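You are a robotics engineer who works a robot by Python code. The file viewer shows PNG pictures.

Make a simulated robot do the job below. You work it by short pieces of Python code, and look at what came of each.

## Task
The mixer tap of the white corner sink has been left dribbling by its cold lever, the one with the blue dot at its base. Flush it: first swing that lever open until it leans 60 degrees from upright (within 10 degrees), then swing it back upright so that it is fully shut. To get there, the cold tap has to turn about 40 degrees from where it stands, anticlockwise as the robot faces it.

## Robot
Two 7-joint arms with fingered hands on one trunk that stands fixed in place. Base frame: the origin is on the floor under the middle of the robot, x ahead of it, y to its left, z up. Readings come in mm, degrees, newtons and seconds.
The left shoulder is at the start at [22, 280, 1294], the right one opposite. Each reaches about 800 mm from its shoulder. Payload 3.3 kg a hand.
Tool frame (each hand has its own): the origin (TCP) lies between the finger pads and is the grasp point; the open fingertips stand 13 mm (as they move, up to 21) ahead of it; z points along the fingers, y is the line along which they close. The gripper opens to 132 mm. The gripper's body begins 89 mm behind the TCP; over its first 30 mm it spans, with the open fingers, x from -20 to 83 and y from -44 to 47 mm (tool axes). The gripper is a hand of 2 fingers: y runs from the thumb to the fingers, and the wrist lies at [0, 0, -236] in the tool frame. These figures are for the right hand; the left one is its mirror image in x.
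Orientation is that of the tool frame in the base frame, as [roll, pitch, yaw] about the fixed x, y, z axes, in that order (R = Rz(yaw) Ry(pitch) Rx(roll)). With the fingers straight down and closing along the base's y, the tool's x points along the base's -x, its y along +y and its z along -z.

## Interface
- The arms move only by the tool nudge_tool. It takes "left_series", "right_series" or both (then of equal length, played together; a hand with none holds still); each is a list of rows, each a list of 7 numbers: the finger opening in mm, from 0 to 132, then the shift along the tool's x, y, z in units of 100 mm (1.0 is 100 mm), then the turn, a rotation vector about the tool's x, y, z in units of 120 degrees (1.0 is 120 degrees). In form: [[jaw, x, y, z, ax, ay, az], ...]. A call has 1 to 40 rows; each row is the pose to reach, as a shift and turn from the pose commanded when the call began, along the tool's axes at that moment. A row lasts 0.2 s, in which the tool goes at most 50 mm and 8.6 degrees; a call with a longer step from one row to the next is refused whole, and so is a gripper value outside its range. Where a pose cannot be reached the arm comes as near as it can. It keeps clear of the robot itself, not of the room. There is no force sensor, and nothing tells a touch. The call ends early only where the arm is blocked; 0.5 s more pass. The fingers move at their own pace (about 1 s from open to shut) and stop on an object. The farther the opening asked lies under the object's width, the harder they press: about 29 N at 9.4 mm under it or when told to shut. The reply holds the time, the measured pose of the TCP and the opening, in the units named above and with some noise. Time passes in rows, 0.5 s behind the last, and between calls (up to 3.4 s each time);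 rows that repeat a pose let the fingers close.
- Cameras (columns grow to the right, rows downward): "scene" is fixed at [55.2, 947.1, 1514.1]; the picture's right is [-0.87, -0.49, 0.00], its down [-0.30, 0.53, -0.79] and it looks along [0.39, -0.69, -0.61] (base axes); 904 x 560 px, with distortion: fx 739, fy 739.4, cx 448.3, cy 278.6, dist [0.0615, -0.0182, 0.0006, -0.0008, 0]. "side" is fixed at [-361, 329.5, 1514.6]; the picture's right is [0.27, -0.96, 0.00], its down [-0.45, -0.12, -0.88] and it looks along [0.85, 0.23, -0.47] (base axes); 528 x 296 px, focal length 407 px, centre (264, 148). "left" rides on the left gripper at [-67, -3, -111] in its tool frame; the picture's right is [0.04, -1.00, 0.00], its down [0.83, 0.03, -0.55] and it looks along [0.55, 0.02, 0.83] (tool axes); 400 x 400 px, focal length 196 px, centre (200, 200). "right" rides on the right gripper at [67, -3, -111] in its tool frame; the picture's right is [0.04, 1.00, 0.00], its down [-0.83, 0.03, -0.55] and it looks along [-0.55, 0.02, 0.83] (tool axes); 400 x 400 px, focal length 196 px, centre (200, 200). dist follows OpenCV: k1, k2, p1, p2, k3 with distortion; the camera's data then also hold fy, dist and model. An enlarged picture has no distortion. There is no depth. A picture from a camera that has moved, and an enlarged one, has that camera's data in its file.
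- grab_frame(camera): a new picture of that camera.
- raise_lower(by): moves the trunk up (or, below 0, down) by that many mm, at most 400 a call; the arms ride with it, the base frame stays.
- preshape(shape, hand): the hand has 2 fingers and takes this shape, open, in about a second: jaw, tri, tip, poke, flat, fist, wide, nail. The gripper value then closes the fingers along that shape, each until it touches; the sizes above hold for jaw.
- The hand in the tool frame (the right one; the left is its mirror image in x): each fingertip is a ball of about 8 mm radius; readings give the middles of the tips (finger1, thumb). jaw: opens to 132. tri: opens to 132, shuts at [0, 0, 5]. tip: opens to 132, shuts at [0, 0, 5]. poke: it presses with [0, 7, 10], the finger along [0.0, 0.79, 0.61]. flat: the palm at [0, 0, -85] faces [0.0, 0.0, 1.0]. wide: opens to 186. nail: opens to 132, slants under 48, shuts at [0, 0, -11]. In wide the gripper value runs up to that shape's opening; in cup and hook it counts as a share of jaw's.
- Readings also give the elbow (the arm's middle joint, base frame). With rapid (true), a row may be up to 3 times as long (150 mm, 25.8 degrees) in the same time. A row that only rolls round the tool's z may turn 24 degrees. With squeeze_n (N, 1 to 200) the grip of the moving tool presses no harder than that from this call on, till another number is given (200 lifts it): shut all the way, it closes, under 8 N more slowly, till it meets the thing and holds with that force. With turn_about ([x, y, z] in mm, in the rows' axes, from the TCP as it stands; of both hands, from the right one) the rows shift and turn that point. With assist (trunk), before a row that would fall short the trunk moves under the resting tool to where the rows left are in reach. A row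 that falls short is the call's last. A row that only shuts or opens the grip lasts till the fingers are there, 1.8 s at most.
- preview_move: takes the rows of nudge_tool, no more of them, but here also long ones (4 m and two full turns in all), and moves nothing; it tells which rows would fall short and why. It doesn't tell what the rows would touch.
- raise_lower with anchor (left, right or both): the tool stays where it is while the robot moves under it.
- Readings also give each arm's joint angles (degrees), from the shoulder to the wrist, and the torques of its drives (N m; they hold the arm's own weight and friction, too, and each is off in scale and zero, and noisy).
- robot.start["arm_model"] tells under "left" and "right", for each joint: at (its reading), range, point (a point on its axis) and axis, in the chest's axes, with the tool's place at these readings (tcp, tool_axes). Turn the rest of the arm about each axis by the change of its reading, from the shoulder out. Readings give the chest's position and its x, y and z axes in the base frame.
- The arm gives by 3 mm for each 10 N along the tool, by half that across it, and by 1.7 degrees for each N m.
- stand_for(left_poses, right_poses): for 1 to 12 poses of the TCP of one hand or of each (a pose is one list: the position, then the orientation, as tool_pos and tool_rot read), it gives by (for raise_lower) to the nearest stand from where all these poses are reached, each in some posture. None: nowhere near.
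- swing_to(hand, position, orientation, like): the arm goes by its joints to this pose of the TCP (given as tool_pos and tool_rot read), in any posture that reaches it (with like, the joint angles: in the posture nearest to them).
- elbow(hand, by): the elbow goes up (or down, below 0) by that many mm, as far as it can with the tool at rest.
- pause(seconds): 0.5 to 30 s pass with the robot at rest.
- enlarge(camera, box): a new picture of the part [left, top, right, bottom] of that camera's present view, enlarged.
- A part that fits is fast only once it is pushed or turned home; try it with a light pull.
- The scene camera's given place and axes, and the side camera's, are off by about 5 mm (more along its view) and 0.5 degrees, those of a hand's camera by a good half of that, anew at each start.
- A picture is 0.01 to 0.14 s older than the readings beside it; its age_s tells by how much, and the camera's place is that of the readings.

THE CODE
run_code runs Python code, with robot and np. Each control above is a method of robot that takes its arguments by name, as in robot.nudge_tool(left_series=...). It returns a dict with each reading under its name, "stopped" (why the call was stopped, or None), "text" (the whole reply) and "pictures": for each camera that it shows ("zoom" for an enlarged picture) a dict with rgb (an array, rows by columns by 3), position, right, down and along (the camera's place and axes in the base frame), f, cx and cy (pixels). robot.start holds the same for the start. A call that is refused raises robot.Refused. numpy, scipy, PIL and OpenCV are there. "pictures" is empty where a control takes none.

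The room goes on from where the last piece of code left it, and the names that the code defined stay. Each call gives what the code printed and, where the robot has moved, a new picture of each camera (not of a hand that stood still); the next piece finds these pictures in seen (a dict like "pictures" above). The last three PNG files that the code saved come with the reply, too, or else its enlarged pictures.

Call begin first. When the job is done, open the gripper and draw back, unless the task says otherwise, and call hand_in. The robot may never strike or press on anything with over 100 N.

Request:
begin()

```text
The code runs in /workdir/runs/start0.
time_s: 0.0
left_tool_pos: [304.3, 384.6, 1194.5]
left_tool_rot: [180.0, 0.0, -179.9]
left_opening: 131.7
left_shape: jaw
left_fingertips: [[-0.4, 74.0, 5.3], [-0.6, -74.9, 4.6]]
left_joint angles: [-13.4, 138.0, 29.4, 116.5, -72.0, 44.0, -127.3]
left_joint torques: [4.7, 4.97, 2.77, -3.8, -0.01, 0.02, -0.03]
left_elbow: [102.1, 466.1, 1508.9]
right_tool_pos: [283.2, 16.6, 1130.0]
right_tool_rot: [-180.0, -0.1, 179.9]
right_opening: 131.7
right_shape: jaw
right_fingertips: [[0.4, 74.3, 5.4], [-0.4, -74.6, 4.5]]
right_joint angles: [124.6, -11.6, -93.9, 92.4, -76.8, 32.9, 106.7]
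right_joint torques: [14.34, 4.66, 4.62, -0.55, 0.01, -0.04, 0.07]
right_elbow: [254.7, -193.0, 1450.8]
trunk travel left (down, up): [-575.0, 186.0]
chest position: [3.0, 0.8, 1294.5]
chest axes: [[1.0, -0.0002, -0.0087], [0.0002, 1.0, -0.001], [0.0087, 0.001, 1.0]]
at 0 s; pictures: scene, right, left, side
```

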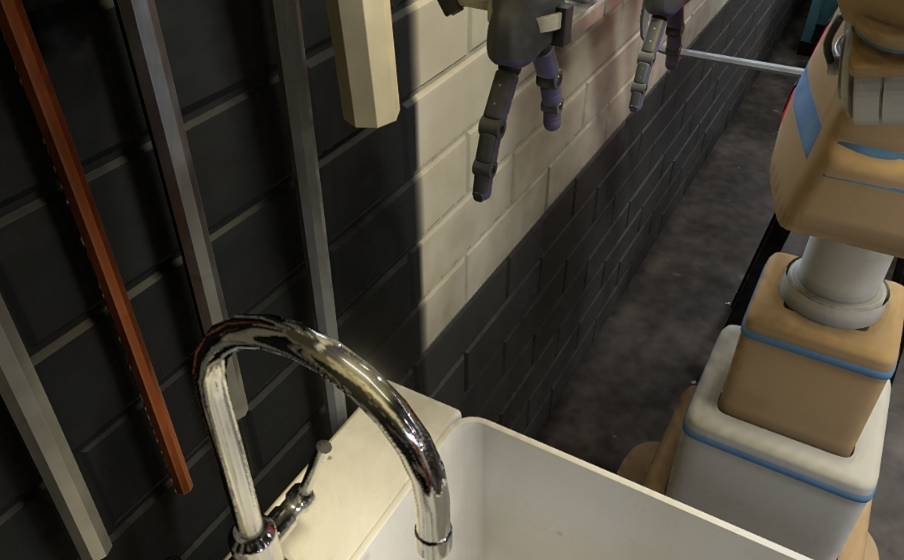

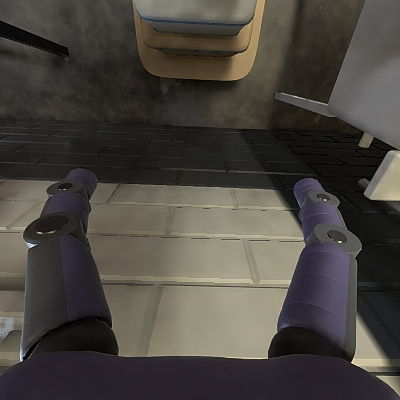

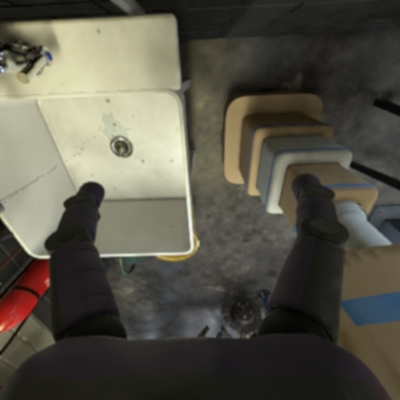

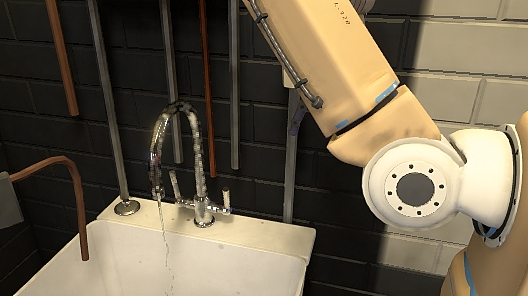

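```python
print(robot.start.keys())
for k,p in robot.start['pictures'].items():
    print(k,{a:b for a,b in p.items() if a!='rgb'})
print(robot.start['arm_model'])
r1=robot.enlarge(camera='side',box=[150,150,250,250])
r2=robot.enlarge(camera='scene',box=[210,420,350,560])
r3=robot.enlarge(camera='left',box=[0,10,100,110])
for r in (r1,r2,r3):
    print({a:b for a,b in r['pictures']['zoom'].items() if a!='rgb'}, r['pictures']['zoom']['rgb'].shape)
```

```text
dict_keys(['stopped', 'text', 'time_s', 'left_tool_pos', 'left_tool_rot', 'left_opening', 'left_shape', 'left_fingertips', 'left_joint angles', 'left_joint torques', 'left_elbow', 'right_tool_pos', 'right_tool_rot', 'right_opening', 'right_shape', 'right_fingertips', 'right_joint angles', 'right_joint torques', 'right_elbow', 'trunk travel left (down, up)', 'chest position', 'chest axes', 'pictures', 'arm_model'])
scene {'position': array([  55.2,  947.1, 1514.1]), 'right': array([-0.8696, -0.4937,  0.    ]), 'down': array([-0.3009,  0.53  , -0.7928]), 'along': array([ 0.3914, -0.6895, -0.6094]), 'f': 739.0, 'cx': 448.3, 'cy': 278.6, 'fy': 739.4, 'dist': array([ 0.0615, -0.0182,  0.0006, -0.0008,  0.    ]), 'model': 'radial', 'age_s': 0.025}
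right {'position': array([ 216.1,   13.9, 1240.8]), 'right': array([-0.0399,  0.9992, -0.0015]), 'down': array([0.8335, 0.0342, 0.5515]), 'along': array([ 0.5511,  0.0208, -0.8342]), 'f': 195.6, 'cx': 200.0, 'cy': 200.0, 'age_s': 0.02}
left {'position': array([ 371. ,  383.6, 1306.4]), 'right': array([-3.980e-02, -9.992e-01,  2.000e-04]), 'down': array([-0.8322,  0.0332,  0.5536]), 'along': array([-0.5532,  0.0219, -0.8328]), 'f': 195.6, 'cx': 200.0, 'cy': 200.0, 'age_s': 0.019}
side {'position': array([-361. ,  329.5, 1514.6]), 'right': array([ 0.2658, -0.964 ,  0.    ]), 'down': array([-0.4526, -0.1248, -0.883 ]), 'along': array([ 0.8512,  0.2347, -0.4694]), 'f': 406.6, 'cx': 264.0, 'cy': 148.0, 'age_s': 0.013}
{'left': {'at': [-13.38, 137.98, 29.4, 116.49, -71.99, 44.02, -127.34], 'range': [[-66.0, 170.0], [-23.0, 147.0], [-147.0, 147.0], [2.0, 144.0], [-84.0, 84.0], [-115.0, 115.0], [-172.0, 172.0]], 'point': [[18.2, 212.9, 0.7], [18.2, 279.0, 0.8], [33.1, 337.4, 64.0], [94.1, 463.4, 214.9], [258.7, 352.0, 191.9], [298.2, 381.9, 141.4], [298.7, 382.0, 86.4]], 'axis': [[0.0, -1.0, -0.001], [0.9732, 0.0002, -0.23], [-0.1709, -0.6687, -0.7237], [0.3437, 0.6479, -0.6798], [-0.5648, -0.4358, -0.7008], [-0.6072, 0.7945, -0.0047], [-0.0093, -0.0013, 1.0]], 'slides': [False, False, False, False, False, False, False], 'tcp': [300.4, 382.2, -94.9], 'tool_axes': [[-1.0, -0.0009, -0.0093], [-0.0009, 1.0, 0.0013], [0.0093, 0.0013, -1.0]]}, 'right': {'at': [124.64, -11.58, -93.9, 92.39, -76.82, 32.9, 106.7], 'range': [[-66.0, 170.0], [-23.0, 147.0], [-147.0, 147.0], [2.0, 144.0], [-84.0, 84.0], [-115.0, 115.0], [-172.0, 172.0]], 'point': [[18.2, -215.4, 0.3], [18.2, -281.5, 0.2], [88.5, -264.0, 49.0], [249.1, -195.5, 158.0], [240.2, 3.1, 135.5], [277.5, 14.2, 76.4], [278.0, 14.2,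 21.4]], 'axis': [[0.0, -1.0, -0.001], [0.5695, 0.0008, -0.822], [0.8052, 0.2003, 0.5581], [-0.5794, 0.0658, 0.8124], [0.7993, 0.2408, 0.5506], [-0.2873, 0.9578, -0.0018], [0.009, 0.0008, -1.0]], 'slides': [False, False, False, False, False, False, False], 'tcp': [279.7, 14.4, -159.9], 'tool_axes': [[-1.0, 0.0001, -0.009], [0.0001, 1.0, 0.0008], [0.009, 0.0008, -1.0]]}}
{'position': array([-361. ,  329.5, 1514.6]), 'right': array([ 0.2658, -0.964 ,  0.    ]), 'down': array([-0.4526, -0.1248, -0.883 ]), 'along': array([ 0.8512,  0.2347, -0.4694]), 'f': 1203.6, 'cx': 453.4, 'cy': -5.9, 'age_s': 0.043} (296, 528, 3)
{'position': array([  55.2,  947.1, 1514.1]), 'right': array([-0.8696, -0.4937,  0.    ]), 'down': array([-0.3009,  0.53  , -0.7928]), 'along': array([ 0.3914, -0.6895, -0.6094]), 'f': 3013.6, 'cx': 1131.7, 'cy': -571.1, 'age_s': 0.039} (564, 904, 3)
{'position': array([ 370.5,  384. , 1306.1]), 'right': array([-0.0395, -0.9992,  0.0012]), 'down': array([-0.8316,  0.0336,  0.5545]), 'along': array([-0.5541,  0.0209, -0.8323]), 'f': 782.5, 'cx': 800.0, 'cy': 760.0, 'age_s': 0.016} (400, 400, 3)
at 4 s; pictures: 002_zoom.png, 003_zoom.png, 004_zoom.png
```

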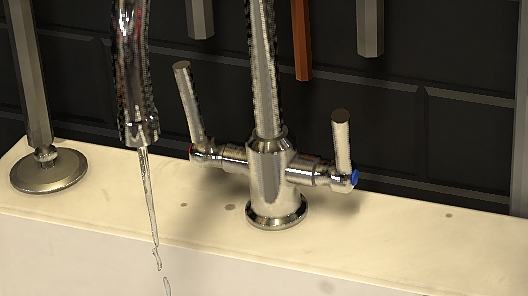

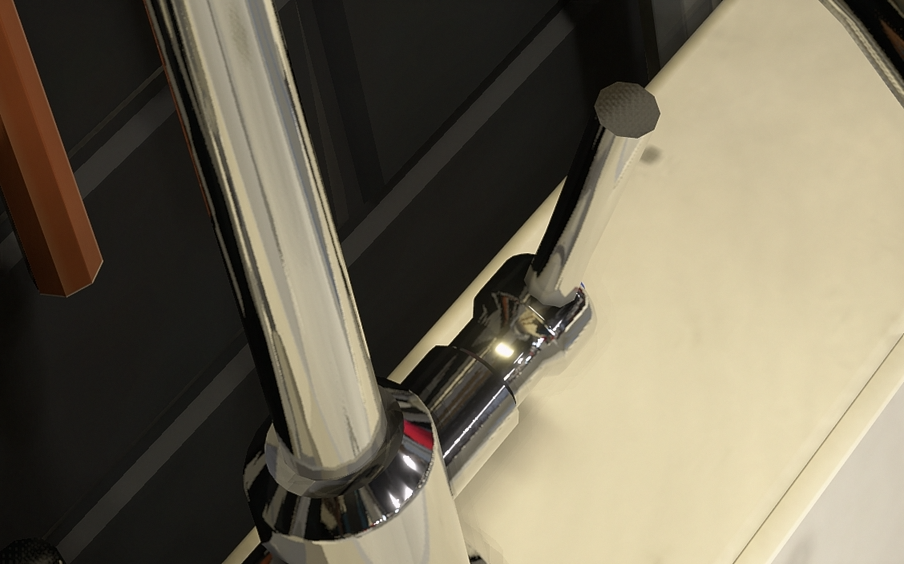

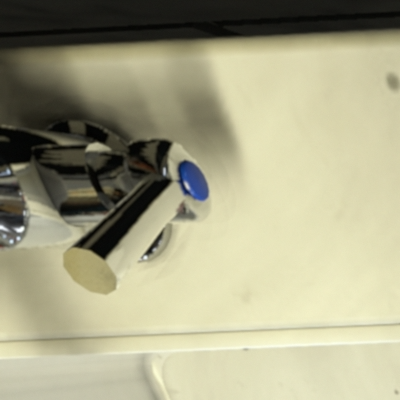

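```python
import cv2
from PIL import Image
from scipy.spatial.transform import Rotation as Rot
def ray(p,u,v):
    fy=p.get('fy',p['f'])
    if 'dist' in p and p['dist'] is not None:
        K=np.array([[p['f'],0,p['cx']],[0,fy,p['cy']],[0,0,1]])
        x,y=cv2.undistortPoints(np.array([[[u,v]]],float),K,np.array(p['dist']))[0,0]
    else:
        x=(u-p['cx'])/p['f'];y=(v-p['cy'])/fy
    d=np.array(p['along'])+x*np.array(p['right'])+y*np.array(p['down'])
    return np.array(p['position'],float),d/np.linalg.norm(d)
def tri(obs):
    A=np.zeros((3,3));b=np.zeros(3);rs=[ray(*o) for o in obs]
    for o,d in rs:
        M=np.eye(3)-np.outer(d,d);A+=M;b+=M@o
    X=np.linalg.solve(A,b)
    return X,[round(float(np.linalg.norm(np.cross(X-o,d))),1) for o,d in rs]
def proj(p,X):
    q=np.array(X,float)-p['position']
    x,y,z=q@p['right'],q@p['down'],q@p['along']
    x/=z;y/=z
    if 'dist' in p and p['dist'] is not None:
        k1,k2,p1,p2,k3=p['dist'];r2=x*x+y*y;s=1+k1*r2+k2*r2*r2+k3*r2**3
        x,y=x*s+2*p1*x*y+p2*(r2+2*x*x),y*s+p1*(r2+2*y*y)+2*p2*x*y
    return np.array([p['cx']+p['f']*x,p['cy']+p.get('fy',p['f'])*y])
np.set_printoptions(precision=1,suppress=True)
S,C,L=[r['pictures']['zoom'] for r in (r1,r2,r3)]
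print('tip',tri([(S,340.5,115),(C,627,109),(L,90,270)]))
print('tip',tri([(S,340.5,115),(C,627,109)]))
print('tip',tri([(L,90,270),(C,627,109)]))
print('blue',tri([(S,355,178),(L,194,180)]))
print('root',tri([(S,343,171),(C,555,285),(L,166,193)]))
print('spout root',tri([(S,269,135),(C,327,440)]))
```

```text
tip (array([369.4, 623.4, 991.6]), [1.5, 2.8, 2.4])
tip (array([368. , 622.6, 991.5]), [1.8, 1.8])
tip (array([369. , 624.4, 991.1]), [2.5, 2.5])
blue (array([399.7, 625.8, 911.3]), [2.1, 2.1])
root (array([393. , 632.3, 921.4]), [1.1, 2.5, 3.4])
spout root (array([397.8, 698.1, 940.6]), [0.2, 0.2])
at 4 s; pictures: none, as the robot has not moved
```

```python
P0=robot.start['pictures']
def onplane(o,axis,val):
    p,d=ray(*o);t=(val-p[axis])/d[axis];return p+t*d
print('deck back corner',tri([(P0['side'],315,229),(P0['left'],176,14)]))
print('deck front corner',tri([(P0['scene'],460,409),(P0['left'],181,88)]))
print('orange pipe end',tri([(P0['scene'],183,489),(P0['side'],213,176)]))
print('grey pipe end',tri([(P0['scene'],240,413),(P0['side'],235,168)]))
print('spout out',tri([(P0['scene'],433,553),(P0['side'],158,198)]))
print('block',tri([(P0['scene'],370,122),(P0['right'],385,195)]))
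a=robot.enlarge(camera='left',box=[0,0,200,200])
b=robot.enlarge(camera='side',box=[80,80,340,296])
c=robot.enlarge(camera='side',box=[170,160,250,235])
```

```text
deck back corner (array([451.9, 420.8, 854.3]), [0.3, 0.3])
deck front corner (array([340.6, 421.2, 860.6]), [2.4, 2.4])
orange pipe end (array([473.2, 698.5, 950.8]), [1.5, 1.5])
grey pipe end (array([457.8, 631. , 994.5]), [1.6, 1.6])
spout out (array([ 208.1,  700.6, 1059.1]), [2.4, 2.4])
block (array([ 433.1,  299.2, 1074.6]), [107.8, 107.8])
at 7 s; pictures: 005_zoom.png, 006_zoom.png, 007_zoom.png
```

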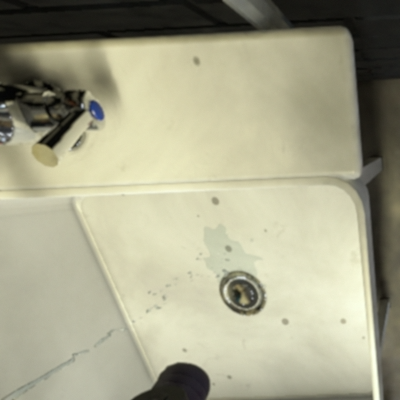

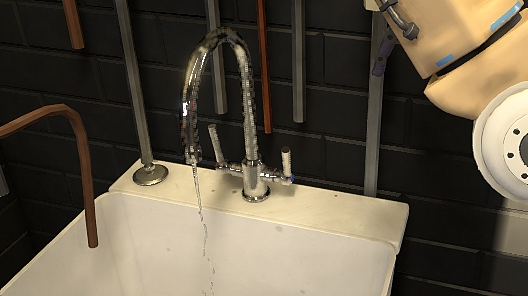

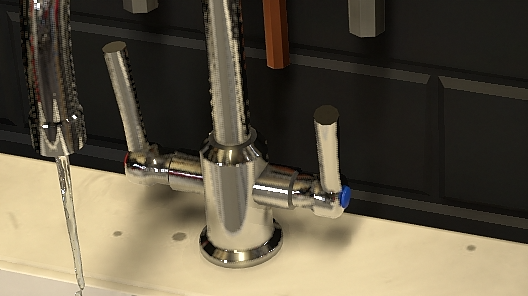

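```python
print('block',tri([(P0['scene'],370,122),(P0['side'],290,86)]))
A=a['pictures']['zoom'];B=b['pictures']['zoom']
# pipe behind the sink: planes from two cameras
def plane(p,uv1,uv2):
    o,d1=ray(p,*uv1);_,d2=ray(p,*uv2);n=np.cross(d1,d2);n/=np.linalg.norm(n);return n,n@o
n1,c1=plane(P0['scene'],(288,10),(337,415));n2,c2=plane(B,(376,100),(371,190))
for z in (860,1000,1200):
    print('pipe',np.linalg.solve(np.array([n1,n2,[0,0,1]]),[c1,c2,z]))
for uv in [(20,42),(340,27),(20,192),(300,177)]:
    print(uv,onplane((A,*uv),2,857))
def Rm(rpy): return Rot.from_euler('xyz',rpy,degrees=True).as_matrix()
def rpy(R): return Rot.from_matrix(R).as_euler('xyz',degrees=True)
def Ry(t): return Rot.from_rotvec([0,-np.radians(t),0]).as_matrix()   # lever lean t toward the robot
def R0(a_,b_):
    a_,b_=np.radians([a_,b_])
    z=np.array([np.sin(b_)*np.cos(a_),np.cos(b_)*np.cos(a_),-np.sin(a_)])
    y=np.array([-np.cos(b_),np.sin(b_),0])
    return np.column_stack([np.cross(y,z),y,z])
H=np.array([398,632,912.])
def gpose(t,a_=35,b_=15,r=60,back=0):
    R=Ry(t)@R0(a_,b_);p=H+Ry(t)@np.array([0,-6,r])-back*R[:,2]
    return p,R
for a_,b_ in [(35,15),(25,15),(45,15)]:
    poses=[list(p)+list(rpy(R)) for p,R in [gpose(t,a_,b_) for t in (0,20,40,62)]+[gpose(20,a_,b_,back=100),gpose(0,a_,b_,back=100)]]
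    print(a_,b_,robot.stand_for(left_poses=poses)['text'])
```

```text
block (array([ 393. ,  484.7, 1243.3]), [1.9, 1.9])
pipe [464.2 492.8 860. ]
pipe [ 464.4  490.4 1000. ]
pipe [ 464.6  487.1 1200. ]
(20, 42) [452.7 705.8 857. ]
(340, 27) [451.3 430.9 857. ]
(20, 192) [341.2 771.5 857. ]
(300, 177) [343.1 484.5 857. ]
35 15 by: 0.0
25 15 by: 100.0
45 15 by: 0.0
at 11 s; pictures: scene, side
```

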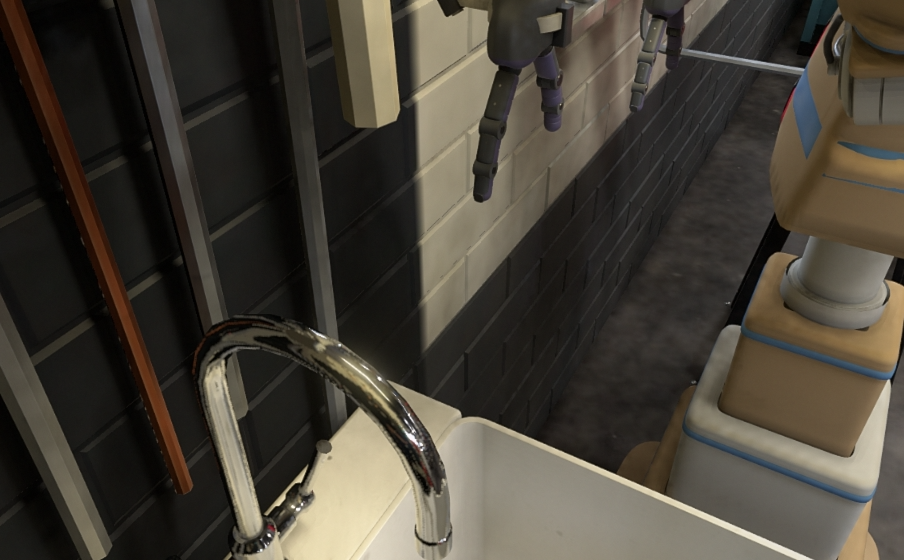

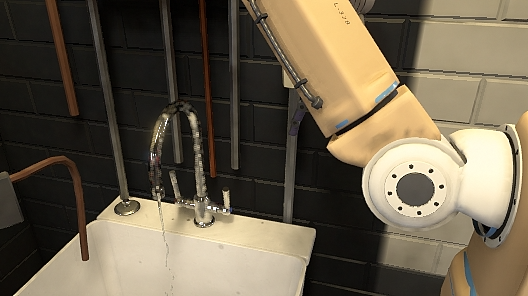

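```python
from scipy.spatial.transform import Slerp
cmd=[np.array(robot.start['left_tool_pos'],float),Rm(robot.start['left_tool_rot'])]
def rows_for(poses,jaw,base=None):
    p0,Rc=base or cmd
    out=[]
    for i,(p,R) in enumerate(poses):
        j=jaw[i] if hasattr(jaw,'__len__') else jaw
        out.append([float(j)]+[float(x) for x in Rc.T@(p-p0)/100]+[float(x) for x in np.degrees(Rot.from_matrix(Rc.T@R).as_rotvec())/120])
    return out
def interp(a,b,mm=25,deg=6):
    n=int(max(1,np.ceil(np.linalg.norm(b[0]-a[0])/mm),np.ceil(np.degrees(Rot.from_matrix(a[1].T@b[1]).magnitude())/deg)))
    s=Slerp([0,1],Rot.from_matrix([a[1],b[1]]))
    return [(a[0]+(b[0]-a[0])*k/n,s(k/n).as_matrix()) for k in range(1,n+1)]
def show(r):
    for k in ['stopped','time_s','left_tool_pos','left_tool_rot','left_opening','left_fingertips','left_joint angles','left_joint torques','left_elbow','chest position']:
        print(k,r.get(k))
def go(poses,jaw,**kw):
    global cmd,last
    r=robot.nudge_tool(left_series=rows_for(poses,jaw),**kw)
    last=r
    if r['stopped']:
        print(r['text']);cmd=[np.array(r['left_tool_pos'],float),Rm(r['left_tool_rot'])]
    else:
        cmd=[poses[-1][0].copy(),poses[-1][1].copy()]
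        print('err',np.array(r['left_tool_pos'])-cmd[0],np.degrees(Rot.from_matrix(Rm(r['left_tool_rot'])@cmd[1].T).as_rotvec()))
    return r
w1=(np.array([240,400,1120.]),cmd[1])
w2=gpose(20,back=110)
print(w2[0],rpy(w2[1]),'wrist',w2[0]-236*w2[1][:,2])
path=[w1,w2,gpose(20),gpose(40),gpose(62),gpose(40),gpose(20),gpose(-2),gpose(0,back=100)]
print(robot.preview_move(left_series=rows_for(path,50))['text'])
print(robot.preview_move(left_series=rows_for(path[:2],50))['text'])
```

```text
[ 334.   539.  1019.7] [-144.7   55.1  -75.8] wrist [ 240.7  352.2 1129.8]
left hand would fall short: row 2, 3, 4, 5, 6, 7, 8, 9 (row 2: joint 2, 4 at its end (1 is at the shoulder); short by 157.0 mm and 82.0 degrees; the last pose is in reach with the trunk moved by 50.0 mm; with assist the robot looks for a place from which the rows are in reach)
left fingertips at the last pose, as now bent (base frame): [[306.0, 569.0, 1028.0], [450.0, 530.0, 1028.0]]
left hand would fall short: row 2 (row 2: joint 2, 4 at its end (1 is at the shoulder); short by 157.0 mm and 82.0 degrees; another posture of the arm reaches the last pose; with assist the robot looks for a place from which the rows are in reach)
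left fingertips at the last pose, as now bent (base frame): [[268.0, 561.0, 994.0], [403.0, 522.0, 1043.0]]
at 14 s; pictures: scene, side
```

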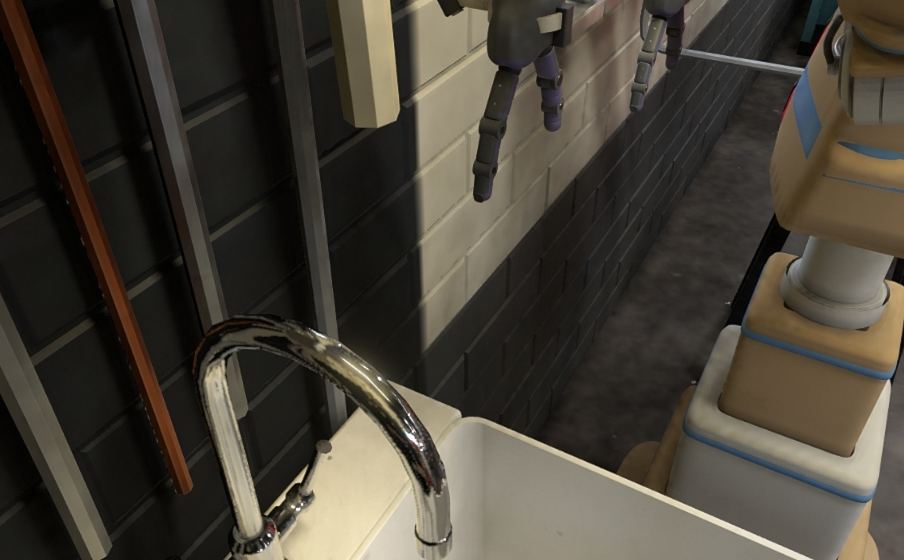

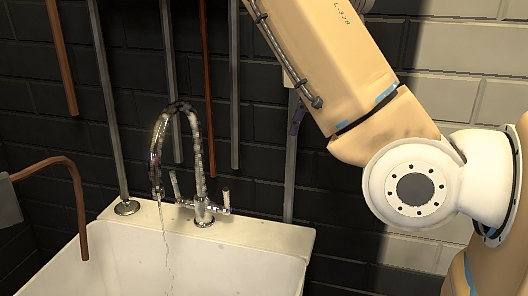

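```python
from scipy.optimize import least_squares
M=robot.start['arm_model']['left']
q0=np.array(M['at']);rng=np.array(M['range']);pts=np.array(M['point']);axs=np.array(M['axis']);axs/=np.linalg.norm(axs,axis=1)[:,None]
chest_p=np.array(robot.start['chest position']);chest_R=np.array(robot.start['chest axes']).T
def fk(q,dz=0,full=False):
    R=np.eye(3);t=np.zeros(3);J=[]
    for i in range(7):
        J.append(R@pts[i]+t)
        Ri=Rot.from_rotvec(axs[i]*np.radians(q[i]-q0[i])).as_matrix()
        t=t+R@(pts[i]-Ri@pts[i]);R=R@Ri
    cp=chest_p+[0,0,dz]
    p=chest_R@(R@np.array(M['tcp'])+t)+cp;Rt=chest_R@R@np.array(M['tool_axes']).T
    if full: return p,Rt,np.array([chest_R@j+cp for j in J])
    return p,Rt
print(fk(q0,full=True))
def ik(pose,qs,dz=0,w=0.02):
    def f(q):
        p,R=fk(q,dz)
        return np.r_[p-pose[0],3*np.degrees(Rot.from_matrix(R@pose[1].T).as_rotvec()),w*(q-qs)]
    s=least_squares(f,np.clip(qs,rng[:,0]+1.1,rng[:,1]-1.1),bounds=(rng[:,0]+1,rng[:,1]-1),max_nfev=60)
    return s.x,np.linalg.norm(s.fun[:6])
rs=np.random.default_rng(0)
import time
t0=time.time()
for dz in (0,120):
    sols=[]
    for k in range(25):
        q,e=ik(gpose(20),rs.uniform(rng[:,0],rng[:,1]),dz,0.002)
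        if e<1: sols.append(q)
    print('dz',dz)
    for q in sorted(sols,key=lambda q:q[2]):
        print(q,'margin',round(min((q-rng[:,0]).min(),(rng[:,1]-q).min())),'elbow',fk(q,dz,True)[2][3])
print(time.time()-t0)
```

```text
(array([ 302.7,  382.8, 1196.6]), array([[-1., -0.,  0.],
       [-0.,  1.,  0.],
       [-0.,  0., -1.]]), array([[  21.2,  213.7, 1294.8],
       [  21.3,  279.8, 1294.9],
       [  36.7,  338.3, 1357.9],
       [  99.1,  464.4, 1508.1],
       [ 263.4,  352.9, 1483.8],
       [ 302.5,  382.8, 1432.9],
       [ 302.5,  382.8, 1377.9]]))
dz 0
[ 49.7  66.2 -71.7 100.  -83.  -80.5 -57.3] margin 1 elbow [ 134.8  535.3 1208.7]
[ 21.9  65.9 -65.4 103.2  65.  -84.1 171. ] margin 1 elbow [  84.4  535.2 1166.8]
[ 21.1  63.4 -64.1 101.7  73.8 -83.2 161.2] margin 10 elbow [  87.   528.8 1156. ]
[ 20.6  62.6 -63.2 101.3  76.1 -82.8 158.3] margin 8 elbow [  87.4  526.6 1152.4]
[ 39.3  67.1 -58.7 101.4 -75.7 -82.9 -68.7] margin 8 elbow [ 117.8  538.7 1198.6]
[ 17.4  58.8 -57.  100.   83.  -80.5 147.4] margin 1 elbow [  86.1  516.7 1135.8]
[ 24.6  69.5 -45.  105.  -51.8 -84.7 -93.4] margin 30 elbow [  89.1  545.5 1192.8]
[  15.3   71.9  -43.6  107.7  -14.7  -85.  -123.7] margin 30 elbow [  69.1  550.6 1194.9]
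[  19.9   70.6  -42.7  106.3  -38.5  -84.9 -104.8] margin 30 elbow [  79.3  548.  1193.4]
[  18.6   70.9  -42.4  106.7  -33.6  -84.9 -108.9] margin 30 elbow [  76.4  548.7 1193.7]
[  9.7   0.7  22.8 104.7  53.8 -41.8  88.4] margin 24 elbow [  94.   294.1 1011.8]
[ 85.1 -12.7 136.9 107.3 -23.4 -30.7  27.1] margin 10 elbow [ 306.4  234.7 1247.5]
[ 85.6 -12.1 137.8 107.3 -24.1 -30.9  26.6] margin 9 elbow [ 307.2  237.1 1249.8]
[ 88.2  -9.4 142.1 107.1 -27.5 -31.6  23.9] margin 5 elbow [ 310.3  249.5 1261. ]
dz 120
[  73.2   38.7 -146.    76.9  -54.2  -58.2  -31.5] margin 1 elbow [ 240.8  449.7 1322.4]
[  73.2   38.7 -146.    76.9  -54.2  -58.2  -31.5] margin 1 elbow [ 240.8  449.7 1322.4]
[  67.6   48.  -129.4   78.5  -47.5  -66.7  -50.6] margin 18 elbow [ 208.8  481.6 1316.3]
[  60.9   54.  -117.2   80.7  -36.6  -71.6  -68.4] margin 30 elbow [ 181.5  500.7 1309.3]
[  60.1   54.6 -116.    80.9  -35.2  -72.   -70.4] margin 31 elbow [ 178.7  502.3 1308.5]
[  38.1   60.3  -91.2   83.5    7.   -75.4 -118.6] margin 40 elbow [ 124.   518.7 1280.8]
[  5.7  42.3 -40.9  77.   53.9 -59.  171. ] margin 1 elbow [  63.6  462.2 1190.1]
[  5.7  42.3 -40.9  77.   53.9 -59.  171. ] margin 1 elbow [  63.6  462.2 1190.1]
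[  5.7  42.3 -40.9  77.   53.9 -59.  171. ] margin 1 elbow [  63.6  462.2 1190.1]
[  2.   34.1 -26.4  76.7  55.2 -51.  157.3] margin 15 elbow [  53.6  432.8 1167.5]
[  0.7  27.7 -16.1  76.9  54.1 -45.  148.1] margin 24 elbow [  49.7  408.  1153.4]
[ 19.8 -14.4  57.5  82.9  18.3 -14.1  89. ] margin 9 elbow [ 131.4  230.5 1148.3]
[ 19.9 -14.4  57.6  82.9  18.3 -14.1  89. ] margin 9 elbow [ 131.4  230.5 1148.3]
[ 59.4 -12.5 128.3  82.3 -24.8 -16.2  41.5] margin 11 elbow [ 260.1  238.5 1250.9]
[ 65.1  -7.4 140.4  81.4 -32.  -19.6  32.6] margin 7 elbow [ 275.   260.4 1270.4]
[ 67.3  -4.6 146.   80.9 -35.2 -21.5  28.3] margin 1 elbow [ 280.3  272.4 1279. ]
6.121590852737427
at 14 s; pictures: none, as the robot has not moved
```

```python
for a_,b_,dz in [(35,15,0),(35,15,50),(35,25,0),(35,25,50),(45,20,50)]:
    print(a_,b_,dz)
    q=np.array([24,68,-55,100,-30,-82,-105.])
    for nm,ps in [('back',gpose(20,a_,b_,back=110))]+[(t,gpose(t,a_,b_)) for t in (20,40,62,30,-2)]+[('out',gpose(0,a_,b_,back=100))]:
        q,e=ik(ps,q,dz)
        J=fk(q,dz,True)[2]
        print('  ',nm,q,round(e,1),'elb',J[3],'j5',J[4],'wr',J[5])
qt,e=ik(gpose(20,35,20,back=110),np.array([24,68,-55,100,-30,-82,-105.]),0)
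print(qt,e)
for s in np.linspace(0,1,11):
    q=q0+(qt-q0)*s;p,R,J=fk(q,0,True)
    print(round(s,1),'tcp',p,'cam',p+R@[-83,0,-111],'wr',J[5],'elb',J[3])
```

```text
35 15 0
   back [  13.1   71.3  -44.   131.2   -1.9 -108.6 -134.6] 0.0 elb [  65.8  549.3 1190. ] j5 [ 200.   408.5 1142.9] wr [ 240.5  352.  1129.9]
   20 [  14.9   72.3  -46.4  107.9   -1.7  -85.  -133.7] 0.0 elb [  67.2  550.9 1194.9] j5 [ 230.3  475.1 1107.2] wr [ 284.   439.  1078.6]
   40 [  67.7   62.5 -146.    99.9   83.   -84.6 -148.6] 5.7 elb [ 149.2  530.8 1215.9] j5 [ 174.1  473.6 1025.7] wr [ 237.4  443.2 1034.2]
   62 [  56.7   54.8 -146.    82.6   83.   -84.6 -120.8] 35.9 elb [ 158.5  508.6 1174.9] j5 [168.6 490.2 975.9] wr [229.8 454.8 973.7]
   30 [  59.6   71.7 -120.5  105.9   55.5  -84.2 -148.7] 0.1 elb [ 112.4  548.6 1223.8] j5 [ 192.9  469.2 1058.7] wr [ 256.8  439.  1056.2]
   -2 [  14.9   52.1  -18.8   96.8  -12.3  -94.9 -171. ] 0.1 elb [  93.9  503.9 1121.4] j5 [ 290.6  467.9 1116.9] wr [ 354.7  439.  1109.1]
   out [  13.5   47.4  -14.7  117.4  -15.2 -114.  -171. ] 4.1 elb [  93.6  489.3 1103.8] j5 [ 269.5  408.2 1154. ] wr [ 322.8  362.5 1163. ]
35 15 50
   back [  14.3   67.   -48.5  123.4  -16.7 -104.9 -118.1] 0.0 elb [  71.6  539.6 1220.1] j5 [ 210.   408.1 1160.2] wr [ 240.5  352.  1129.9]
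   20 [  35.    69.8  -76.2   99.1   -4.7  -81.4 -119. ] 0.0 elb [  98.5  543.6 1244.7] j5 [ 240.5  473.4 1122.6] wr [ 284.1  439.  1078.7]
   40 [  64.1   58.4 -146.    92.6   56.1  -85.4 -118.1] 0.1 elb [ 159.8  519.5 1250.3] j5 [ 180.8  477.6 1055.7] wr [ 234.   439.  1029.6]
   62 [  42.9   43.5 -146.    62.4   83.   -90.3 -111.7] 8.7 elb [ 153.9  468.8 1165.1] j5 [154.1 483.5 965.6] wr [209.3 440.8 953.9]
   30 [  49.2   66.9 -112.9   96.7   45.3  -80.9 -136.5] 0.0 elb [ 118.   537.4 1245.5] j5 [ 195.6  469.9 1073.9] wr [ 256.8  439.  1056.2]
   -2 [  17.6   52.8  -32.9   89.3   -0.3  -88.5 -171. ] 0.1 elb [  99.6  502.4 1171.9] j5 [ 288.9  461.8 1121.5] wr [ 354.7  439.  1109.1]
   out [  17.6   53.5  -34.3  111.2   -0.3 -109.  -168. ] 0.0 elb [  98.5  504.5 1174.1] j5 [ 270.4  402.8 1163.1] wr [ 326.7  359.9 1164.9]
35 25 0
   back [  18.1   80.8  -56.   135.   -19.4 -101.1 -113.7] 0.0 elb [  57.6  563.5 1233.2] j5 [ 176.9  423.8 1153.8] wr [ 196.9  368.9 1114. ]
   20 [  48.    77.7 -100.8  108.8   37.2  -77.3 -153.6] 0.2 elb [  83.4  558.4 1230.8] j5 [ 192.   481.3 1081.6] wr [ 254.4  450.7 1068. ]
   40 [  22.    68.2  -89.9   97.6   83.   -58.7 -171. ] 10.7 elb [  70.8  539.6 1169.7] j5 [139.6 467.  996.4] wr [ 207.7  462.8 1015.4]
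   62 [  -5.9   43.7  -46.4   76.8   83.   -24.8 -166.9] 0.0 elb [  15.9  466.  1069.3] j5 [127.5 418.6 910.1] wr [186.9 450.6 931.6]
   30 [  55.1   68.3 -127.2  101.9   83.   -74.4 -171. ] 0.4 elb [ 116.5  541.9 1206.4] j5 [ 163.3  470.9 1025.3] wr [ 229.4  451.  1040.8]
   -2 [   5.4   54.8   -9.9  102.7  -19.   -86.1 -171. ] 0.1 elb [  63.9  514.9 1126. ] j5 [ 261.3  482.1 1124.1] wr [ 323.   450.5 1110.1]
   out [   3.    35.3   10.2  124.9  -42.6 -107.6 -171. ] 0.1 elb [  59.6  452.2 1061.6] j5 [ 231.2  425.9 1161.1] wr [ 281.5  376.3 1164.8]
35 25 50
   back [  22.9   73.1  -62.6  125.8  -40.6 -101.1  -92.6] 0.0 elb [  75.   551.  1249.3] j5 [ 197.7  416.4 1166.4] wr [ 196.9  368.9 1114. ]
   20 [  79.6   66.7 -138.9  101.    -5.1  -77.2  -99. ] 0.1 elb [ 147.2  539.9 1299. ] j5 [ 233.5  478.9 1129.1] wr [ 254.4  450.5 1067.8]
   40 [  70.9   47.9 -146.    89.6  -55.4  -90.2  -17.2] 0.2 elb [ 208.6  485.1 1253.4] j5 [ 249.7  432.8 1064.7] wr [ 209.8  450.3 1009. ]
   62 [  52.8   42.8 -139.3   71.7  -39.2 -102.1   -9.7] 0.0 elb [ 187.3  464.  1189.5] j5 [218.9 438.9 993.6] wr [186.9 450.6 931.5]
   30 [  78.1   50.  -146.    94.4  -55.7  -82.4  -29.9] 4.2 elb [ 211.1  492.6 1279.4] j5 [ 267.7  430.9 1097.7] wr [ 232.2  445.4 1038.3]
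   -2 [  93.7   47.4 -146.    89.8  -59.3  -48.   -63.7] 0.0 elb [ 231.   483.5 1333.4] j5 [ 341.5  430.  1175.4] wr [ 323.   450.5 1110.2]
   out [ 104.3   43.8 -146.   113.7  -83.   -45.1  -34.8] 14.3 elb [ 241.7  469.7 1375.2] j5 [ 314.9  354.8 1228.7] wr [ 287.4  391.3 1174.7]
45 20 50
   back [   1.4   80.9  -46.8  130.5   25.9  -88.9 -151. ] 0.1 elb [  41.8  564.1 1279. ] j5 [ 159.2  438.9 1176.2] wr [ 214.9  395.8 1169.7]
   20 [  -4.6   68.5  -26.5  103.6    0.3  -68.3 -143.5] 0.0 elb [  36.2  546.  1224.4] j5 [ 207.1  495.6 1133.3] wr [ 266.6  469.  1105.8]
   40 [ -12.7   59.9  -37.2   97.8   54.2  -48.6 -167.2] 0.0 elb [   6.6  523.1 1183. ] j5 [ 137.9  463.4 1044.2] wr [ 208.2  469.  1049.3]
   62 [ -11.7   45.1  -40.4   76.3   68.2  -21.9 -154.8] 0.0 elb [  -3.4  473.2 1126.7] j5 [105.9 441.  962.2] wr [170.6 469.  968.2]
   30 [ -12.3   63.1  -29.8  102.4   37.8  -59.3 -166. ] 0.0 elb [  13.6  533.1 1198.7] j5 [ 164.4  475.  1080.8] wr [ 234.9  469.  1080.1]
   -2 [  10.5   44.6   -2.4   90.6  -29.1  -84.8 -171. ] 0.0 elb [  85.5  483.5 1144.9] j5 [ 285.   495.8 1155.5] wr [ 348.8  469.  1140.9]
   out [  12.4   22.6   21.5  112.8  -57.2 -108.9 -171. ] 0.1 elb [ 101.8  401.3 1091.2] j5 [ 262.7  447.3 1200.9] wr [ 316.7  402.5 1209.8]
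[  15.4   76.8  -51.1  133.4   -7.2 -104.6 -126.2] 0.023768235860456597
0.0 tcp [ 302.7  382.8 1196.6] cam [ 385.6  382.9 1307.7] wr [ 302.5  382.8 1432.9] elb [  99.1  464.4 1508.1]
0.1 tcp [ 340.9  422.3 1173.2] cam [ 401.3  422.6 1297.9] wr [ 296.1  416.4 1405.1] elb [  85.4  489.8 1488.2]
0.2 tcp [ 374.3  455.7 1153. ] cam [ 410.5  457.  1286.8] wr [ 287.8  442.6 1372.6] elb [  73.1  512.3 1464.7]
0.3 tcp [ 401.5  483.5 1136. ] cam [ 413.1  485.6 1274.1] wr [ 278.7  460.5 1336.6] elb [  62.5  531.6 1438. ]
0.4 tcp [ 420.9  506.5 1121.2] cam [ 409.   508.5 1259.3] wr [ 269.3  469.3 1298.7] elb [  54.1  547.4 1408.6]
0.5 tcp [ 431.1  525.4 1107.5] cam [ 398.4  525.2 1242.2] wr [ 260.2  469.  1260.7] elb [  48.2  559.3 1377.1]
0.6 tcp [ 431.1  540.3 1093.2] cam [ 381.5  535.5 1222.6] wr [ 251.6  460.  1224.4] elb [  45.1  567.2 1344.4]
0.7 tcp [ 420.3  550.5 1077. ] cam [ 359.1  538.6 1200.8] wr [ 243.4  443.2 1191.2] elb [  44.9  571.  1311. ]
0.8 tcp [ 398.8  554.9 1058.1] cam [ 331.9  533.9 1177.8] wr [ 235.4  419.7 1162.5] elb [  47.6  570.7 1277.8]
0.9 tcp [ 367.2  552.1 1037.5] cam [ 301.1  521.1 1155.3] wr [ 227.2  391.3 1139.2] elb [  53.1  566.4 1245.4]
1.0 tcp [ 326.9  541.3 1017.1] cam [ 268.   500.6 1135.8] wr [ 218.3  359.4 1121.8] elb [  61.3  558.3 1214.6]
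at 14 s; pictures: none, as the robot has not moved
```

```python
mid=rng.mean(1);half=(rng[:,1]-rng[:,0])/2
def rod(ax,an):
    K=np.array([[0,-ax[2],ax[1]],[ax[2],0,-ax[0]],[-ax[1],ax[0],0]]);return np.eye(3)+np.sin(an)*K+(1-np.cos(an))*K@K
TA=np.array(M['tool_axes']).T;TC=np.array(M['tcp'])
def fkj(q,dz=0):
    R=chest_R.copy();t=chest_p+[0,0,dz];J=[];A=[]
    for i in range(7):
        J.append(R@pts[i]+t);A.append(R@axs[i])
        Ri=rod(axs[i],np.radians(q[i]-q0[i]))
        t=t+R@(pts[i]-Ri@pts[i]);R=R@Ri
    p=R@TC+t;J=np.array(J);A=np.array(A)
    Jac=np.vstack([np.cross(A,p-J).T*np.pi/180,3*A.T])
    return p,R@TA,J,Jac
def track(pose,q,dz,it=6,k=6):
    q=q.copy()
    for _ in range(it):
        p,R,J,Jac=fkj(q,dz)
        e=np.r_[pose[0]-p,3*np.degrees(Rot.from_matrix(pose[1]@R.T).as_rotvec())]
        Ji=Jac.T@np.linalg.inv(Jac@Jac.T+0.02*np.eye(6))
        u=(q-mid)/half
        g=-k*u**7
        dq=Ji@e+(np.eye(7)-Ji@Jac)@g
        dq*=min(1,12/np.abs(dq).max())
        q=np.clip(q+dq,rng[:,0],rng[:,1])
    p,R,J,Jac=fkj(q,dz)
    e=np.linalg.norm(np.r_[pose[0]-p,3*np.degrees(Rot.from_matrix(pose[1]@R.T).as_rotvec())])
    return q,e,J
def marg(q): return min((q-rng[:,0]).min(),(rng[:,1]-q).min())
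res=[]
for fam,qs in [('out',[20,70,-50,100,-20,-80,-120.]),('out2',[60,55,-115,85,-35,-72,-70.]),('down',[10,5,20,100,50,-40,90.])]:
  for a_ in (30,40,50):
    for b_ in (15,25,35):
      for dz in (-50,0,50,100):
        q,e,J=track(gpose(20,a_,b_),np.array(qs),dz,60,12)
        m=marg(q);E=e;zmin=1e9;mv=0
        for t in list(range(20,63,3))+list(range(62,-4,-3)):
            qn,e,J=track(gpose(t,a_,b_),q,dz,3);mv=max(mv,np.abs(qn-q).max());q=qn;m=min(m,marg(q));E=max(E,e);zmin=min(zmin,J[3:6,2].min())
        res.append((fam,a_,b_,dz,round(m),round(E,1),round(zmin),round(mv),q))
for r in sorted([r for r in res if r[5]<1.5],key=lambda r:-r[4])[:30]: print(r)
```

```text
('down', 30, 35, -50, 21, np.float64(0.0), 892, 8, array([ 11.5,  13.5,  15.1, 110.7,  63.5, -61. ,  59. ]))
('down', 30, 25, 0, 20, np.float64(0.0), 919, 5, array([ 15.4,   5.4,  16.5,  98.3,  63.8, -44.9,  64.2]))
('down', 30, 35, 0, 20, np.float64(0.0), 892, 6, array([  6.4,   8.5,  20.4, 105.4,  45.3, -52.8,  74.5]))
('down', 40, 35, 100, 20, np.float64(0.0), 920, 7, array([  8.4,   5.7,  28. ,  89.2,  30.4, -49. ,  84.4]))
('down', 50, 35, 100, 20, np.float64(0.0), 948, 7, array([  9.8,  14.2,  23.5,  87.5,  27.7, -65.4,  92.7]))
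('down', 30, 35, 50, 19, np.float64(0.0), 892, 5, array([  4.9,   4.2,  25.2,  97.7,  34.5, -43.1,  82. ]))
('down', 30, 35, 100, 19, np.float64(0.1), 892, 12, array([  6.4,   0.2,  31.5,  87.9,  26.5, -32.1,  84.3]))
('down', 40, 35, 0, 19, np.float64(0.0), 920, 8, array([  6.6,  24.1,   9.6, 103.7,  51.9, -73.3,  83.9]))
('down', 40, 35, 50, 19, np.float64(0.0), 920, 6, array([  7.3,  12. ,  20.6,  97.5,  39.9, -60.3,  82.7]))
('down', 30, 25, 50, 18, np.float64(0.0), 919, 5, array([ 12.3,   3.2,  19.6,  90.7,  52.8, -38.1,  76.3]))
('down', 40, 25, 50, 18, np.float64(0.0), 944, 6, array([ 16.2,   9.3,  16.2,  89.9,  61.5, -54.3,  71.1]))
('down', 50, 35, 50, 18, np.float64(0.0), 948, 7, array([  7.7,  21.9,  18.5,  95.8,  25.2, -77.1, 101.5]))
('down', 30, 15, 50, 17, np.float64(0.0), 949, 4, array([ 21. ,   1.6,  18.2,  80.6,  64.4, -31.1,  75.3]))
('down', 40, 25, 100, 17, np.float64(0.0), 944, 5, array([ 15.3,   4.5,  23.5,  82.4,  48.1, -44.6,  79.6]))
('down', 40, 35, -50, 17, np.float64(0.0), 920, 10, array([  4.9,  38.7,   3.2, 110. ,  46.8, -86.7, 100.4]))
('down', 50, 25, 100, 17, np.float64(0.0), 968, 6, array([ 16.6,  13.6,  16.6,  80.4,  50.2, -62.9,  84.6]))
('down', 30, 25, 100, 16, np.float64(0.0), 919, 5, array([ 12.8,  -0.4,  26.4,  81. ,  42.9, -28.1,  82.4]))
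('down', 50, 25, 50, 16, np.float64(0.0), 968, 8, array([ 14.8,  26. ,   2.7,  87.9,  58.2, -78.7,  90.1]))
('down', 30, 15, 100, 15, np.float64(0.0), 949, 5, array([ 21.2,  -0.7,  24.4,  70.3,  55.2, -22.5,  83.8]))
('down', 40, 15, 100, 15, np.float64(0.0), 970, 5, array([ 23.4,   3.4,  22.3,  72.5,  59.7, -38.3,  79.3]))
('down', 50, 15, 100, 15, np.float64(0.0), 990, 7, array([ 25.7,  10.5,  17.1,  70.5,  64. , -55.7,  78.9]))
('down', 50, 35, 0, 15, np.float64(0.0), 948, 8, array([  8.4,  26.9,  20.1, 102.6,  13.5, -87.2, 112.2]))
('out2', 30, 15, 100, 14, np.float64(0.0), 949, 4, array([ 58.4,  47.5, -95.4,  67.4, -63.5, -68.1, -81.1]))
('down', 30, 15, 0, 13, np.float64(0.0), 949, 5, array([ 24.8,   0.9,  18.8,  89.1,  71.4, -33.8,  61.3]))
('down', 40, 15, 50, 13, np.float64(0.0), 970, 5, array([ 25.5,   5.3,  18.2,  80.6,  71.2, -44.6,  67.4]))
('out', 50, 15, 100, 12, np.float64(0.0), 990, 10, array([  42.9,   56. ,  -53.6,   70.7,  -63.5,  -59.7, -110.3]))
('down', 50, 25, 0, 12, np.float64(0.0), 966, 11, array([ 14. ,  38.2,  -4.8,  95.8,  52.7, -92.6, 103.8]))
('out2', 50, 15, 100, 11, np.float64(0.0), 990, 11, array([  48.5,   56.8,  -63.2,   70.5,  -64. ,  -56. , -105.3]))
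('down', 30, 25, -50, 11, np.float64(0.0), 919, 7, array([ 23.2,   3.5,  19.1, 104.4,  73.5, -46.4,  45.1]))
('out', 40, 15, 100, 10, np.float64(0.0), 970, 10, array([  30.8,   53.4,  -44.7,   76.4,  -45.2,  -75.7, -125. ]))
at 14 s; pictures: none, as the robot has not moved
```

```python
AA,BB,DZ=40,22,60
qg,e,J=track(gpose(20,AA,BB),np.array([15,10,16,90,55,-50,80.]),DZ,60,12);print(qg,e,J[3:6])
pre=gpose(20,AA,BB,back=110)
qp,e,J=track(pre,qg,DZ,40,12);print('pre',pre[0],qp,e,J[3:6])
def spheres(q,dz):
    p,R,J,_=fkj(q,dz)
    P=[J[3],(J[3]+J[4])/2,J[4],J[5],p+R@[0,0,-170],p+R@[0,0,-110],p+R@[-67,0,-111],p+R@[0,0,-50],p]
    return np.array(P),np.array([65,55,55,55,50,50,25,45,35.])
def clear(q,dz):
    P,r=spheres(q,dz)
    c=[440-P[:,0]-r,                       # wall and its pipes
       P[:,2]-r-880]                       # sink
    c.append(np.sqrt((P[:,0]-393)**2+(P[:,1]-485)**2+np.maximum(0,1243-P[:,2])**2)-30-r)   # hanging pipe
    c.append(np.sqrt(np.maximum(0,190-P[:,0])**2+np.maximum(0,685-P[:,1])**2+np.maximum(0,P[:,2]-1230)**2)-r) # spout
    c.append(np.linalg.norm(P-[375,625,980],axis=1)-r-15)  # lever
    c.append(P[:,1]-r-170)                 # own trunk and right arm
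    c.append(P[:,0]-r+130)                 # not far back
    return np.array(c)
print(clear(q0,0).min(1),clear(qp,0).min(1))
N=6
def pathof(x): return np.vstack([q0,x.reshape(N-1,7),qe])
qe=qp.copy()
def cost(x):
    Q=pathof(x);res=[0.3*np.diff(Q,axis=0).ravel()]
    for i in range(N):
        for s in (0.5,1.0):
            q=Q[i]+(Q[i+1]-Q[i])*s
            res.append(np.maximum(0,70-clear(q,DZ)).ravel()*0.8)
    return np.concatenate(res)
x0=np.linspace(q0,qe,N+1)[1:-1].ravel()
t0=time.time()
s=least_squares(cost,x0,bounds=(np.tile(rng[:,0]+6,N-1),np.tile(rng[:,1]-6,N-1)),max_nfev=40)
Q=pathof(s.x);print(time.time()-t0)
for i in range(N):
    for f in (0,0.5):
        q=Q[i]+(Q[i+1]-Q[i])*f;p,R,J,_=fkj(q,DZ)
        print(q,'tcp',p,'wr',J[5],'elb',J[3],clear(q,DZ).min(1).round())
```

```text
[ -0.6   5.   24.8  99.4  31.9 -42.  110.1] 0.007126279917295057 [[  41.7  317.1 1065.4]
 [ 223.4  400.4 1073.7]
 [ 261.8  458.2 1087.9]]
pre [ 323.6  547.9 1024. ] [ -8.   -1.9  11.2 126.   62.1 -47.   83.4] 0.03249342767612674 [[   6.1  275.6 1062.7]
 [ 191.3  312.9 1128.5]
 [ 207.9  380.1 1143.5]]
[ 45.4 281.6  49.8 257.6 282.9 127.9 164.1] [ 81.4  49.  157.3 102.1  44.   40.6  71.1]
5.295910596847534
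[ -13.4  138.    29.4  116.5  -72.    44.  -127.3] tcp [ 302.7  382.8 1256.6] wr [ 302.5  382.8 1492.9] elb [  99.1  464.4 1568.1] [ 45. 342.  50. 267. 325. 128. 164.]
[  -2.4  125.7   38.6  123.7  -70.4   41.9 -109.2] tcp [ 312.7  339.1 1305.3] wr [ 250.5  382.9 1529. ] elb [  52.5  506.1 1537.7] [ 67. 390.  68. 313. 388. 133. 118.]
[  8.5 113.4  47.8 130.8 -68.8  39.8 -91.1] tcp [ 308.7  301.9 1367.2] wr [ 189.1  386.8 1552.5] elb [  21.2  538.8 1490.9] [ 96. 452.  91. 278. 459.  97.  86.]
[ 12.3 100.3  49.2 130.8 -57.6  29.7 -70.8] tcp [ 337.6  273.3 1444.9] wr [ 177.1  412.  1549. ] elb [  24.4  562.5 1430.3] [ 67. 485.  78. 222. 494.  68.  89.]
[ 16.   87.3  50.7 130.8 -46.3  19.6 -50.6] tcp [ 335.2  275.1 1543.5] wr [ 163.9  437.9 1541.3] elb [  36.4  571.7 1367.3] [ 70. 422.  70. 170. 437.  70. 101.]
[ 13.5  73.9  47.9 133.7 -25.9  11.3 -31.3] tcp [ 308.2  283.9 1608. ] wr [ 173.   448.6 1505.8] elb [  53.6  565.4 1300. ] [ 97. 355.  79. 130. 377.  79. 119.]
[ 11.   60.5  45.  136.5  -5.5   2.9 -12. ] tcp [ 264.2  349.2 1655.4] wr [ 173.2  459.5 1467.2] elb [  64.1  543.1 1234.7] [136. 290.  92. 125. 330. 144. 129.]
[  7.   47.3  39.9 137.   13.9  -7.7   7.1] tcp [ 257.7  474.2 1637.5] wr [ 182.   473.8 1413.6] elb [  64.   506.  1174.3] [145. 229.  71. 153. 306. 235. 129.]
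[  3.   34.   34.7 137.4  33.2 -18.3  26.2] tcp [ 253.7  599.1 1541.8] wr [ 182.9  479.1 1351. ] elb [  55.   456.1 1123.8] [151. 179.  87. 179. 309. 221. 120.]
[ -2.8  21.2  22.7 136.9  48.1 -32.2  44.1] tcp [ 312.8  640.1 1349.4] wr [ 196.4  450.4 1270. ] elb [  32.3  395.1 1086.2] [ 92. 141.  69.  88. 295. 160.  97.]
[ -8.6   8.3  10.7 136.3  62.9 -46.1  62. ] tcp [ 328.4  582.7 1138.1] wr [ 191.3  399.8 1198. ] elb [   3.6  327.  1066.6] [ 77. 122.  68.  67. 120.  92.  69.]
[ -8.3   3.2  10.9 131.1  62.5 -46.6  72.7] tcp [ 327.2  569.6 1080.6] wr [ 200.2  391.9 1170.9] elb [   4.7  301.4 1063.5] [ 78. 119.  84.  80.  74.  66.  70.]
at 14 s; pictures: none, as the robot has not moved
```

```python
def clear2(q,dz):
    P,r=spheres(q,dz)
    c=[440-P[:,0]-r,P[:,2]-r-880,
       np.sqrt((P[:,0]-393)**2+(P[:,1]-485)**2+np.maximum(0,1243-P[:,2])**2)-30-r,
       np.sqrt(np.maximum(0,190-P[:,0])**2+np.maximum(0,685-P[:,1])**2+np.maximum(0,P[:,2]-1230)**2)-r,
       np.linalg.norm(P-[375,625,980],axis=1)-r-15,
       P[:,1]-r-170,P[:,0]-r+200,
       np.array([1650,1620,1600,1560,1520,1480,1480,1440,1400])-P[:,2]-r, 850-P[:,1]-r]
    return np.array(c)
DZp=0
def cost(x):
    Q=pathof(x);res=[0.3*np.diff(Q,axis=0).ravel()]
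    for i in range(N):
        for s in (0.5,1.0):
            q=Q[i]+(Q[i+1]-Q[i])*s
            res.append(np.maximum(0,60-clear2(q,DZp)).ravel()*0.8)
    return np.concatenate(res)
best=[]
for DZp in (0,60):
  qe,e,J=track(pre,qg,DZp,40,12);print(qe,e)
  for k in range(3):
    x0=np.linspace(q0,qe,N+1)[1:-1]
    if k==1: x0+=np.outer(np.sin(np.linspace(0,np.pi,N+1))[1:-1],[-20,-20,-20,-40,0,0,0])
    if k==2: x0+=np.outer(np.sin(np.linspace(0,np.pi,N+1))[1:-1],[10,-40,0,-20,-40,30,0])
    x0=np.clip(x0,rng[:,0]+7,rng[:,1]-7).ravel()
    s=least_squares(cost,x0,bounds=(np.tile(rng[:,0]+6,N-1),np.tile(rng[:,1]-6,N-1)),max_nfev=35)
    best.append((s.cost,DZp,pathof(s.x)));print(DZp,k,s.cost)
c_,DZp,Q=min(best,key=lambda b:b[0]);print(DZp)
for i in range(N):
    for f in (0,0.5):
        q=Q[i]+(Q[i+1]-Q[i])*f;p,R,J,_=fkj(q,DZp)
        print(q,'tcp',p,'wr',J[5],'elb',J[3],clear2(q,DZp).min(1).round())
```

```text
[ 10.7 -14.4  23.8 136.3  71.8 -50.5  45.5] 0.1177287082574945
0 0 2960.3905628642415
0 1 2893.4144360753044
0 2 3039.9039669461713
[ -8.   -1.9  11.2 126.   62.1 -47.   83.4] 0.03249342767612674
60 0 1095.7334229008843
60 1 1014.206464238953
60 2 1167.1648887767562
60
[ -13.4  138.    29.4  116.5  -72.    44.  -127.3] tcp [ 302.7  382.8 1256.6] wr [ 302.5  382.8 1492.9] elb [  99.1  464.4 1568.1] [ 45. 342.  50. 267. 325. 128. 234.   1. 321.]
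[ -16.8  125.4   28.1  126.7  -61.2   35.7 -108.8] tcp [ 290.6  344.1 1193.3] wr [ 287.2  391.1 1424.9] elb [  98.3  509.4 1519. ] [ 60. 278.  56. 277. 313. 139. 233.  60. 276.]
[-20.2 112.8  26.7 136.9 -50.4  27.4 -90.2] tcp [ 267.1  278.9 1156.6] wr [ 257.7  383.6 1368.3] elb [  88.9  543.2 1462.7] [ 90. 242.  84. 226. 347.  74. 224. 116. 242.]
[-28.2  98.6  17.5 129.5 -37.1  21.  -71.9] tcp [ 304.2  264.1 1117.2] wr [ 261.7  424.3 1285.7] elb [  69.8  566.5 1387.4] [ 92. 202.  60. 166. 268.  59. 205. 198. 219.]
[-36.2  84.3   8.3 122.1 -23.8  14.6 -53.6] tcp [ 325.3  287.2 1052.5] wr [ 231.4  455.2 1189.6] elb [  29.   570.  1318.2] [ 80. 137.  88. 124. 211.  82. 164. 267. 215.]
[-42.6  73.1   0.5 120.2  -6.3  10.  -35.8] tcp [ 328.   299.  1017.6] wr [ 182.3  451.1 1124.9] elb [ -15.8  558.4 1273.7] [ 77. 103. 158. 150. 223.  94. 119. 311. 227.]
[-49.1  61.8  -7.4 118.2  11.2   5.3 -18. ] tcp [306.  333.5 974.3] wr [ 118.   436.8 1073.4] elb [ -67.6  534.7 1242.1] [ 99.  59. 221. 201. 227. 129.  67. 343. 250.]
[-43.4  55.8 -11.2 113.6  27.1  -5.9  -0.8] tcp [347.1 428.8 974.9] wr [ 127.8  442.9 1061.7] elb [ -75.   517.7 1214.3] [ 58.  60. 196. 195. 147. 195.  60. 371. 267.]
[-37.6  49.9 -15.  109.1  42.9 -17.1  16.4] tcp [345.4 519.1 974.4] wr [ 134.2  444.6 1049.8] elb [ -76.3  497.7 1185.7] [ 60.  59. 195. 131.  60. 211.  59. 391. 287.]
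[-29.7  33.9 -13.8 113.4  50.3 -26.6  33.3] tcp [346.6 517.2 982.9] wr [ 158.7  394.8 1057.3] elb [ -78.1  436.7 1128.8] [ 58.  68. 183. 133.  61. 144.  57. 382. 298.]
[-21.8  18.  -12.6 117.7  57.7 -36.1  50.1] tcp [345.3 488.4 974.7] wr [ 185.6  347.2 1076.7] elb [ -58.6  363.8 1086.2] [ 60.  60. 156. 162.  90.  79.  76. 390. 327.]
[-14.9   8.   -0.7 121.8  59.9 -41.6  66.7] tcp [ 344.2  525.8 1010.8] wr [ 207.   364.3 1115.3] elb [ -27.6  320.1 1069.2] [ 61.  96.  97. 124.  58.  82. 107. 336. 289.]
at 14 s; pictures: none, as the robot has not moved
```

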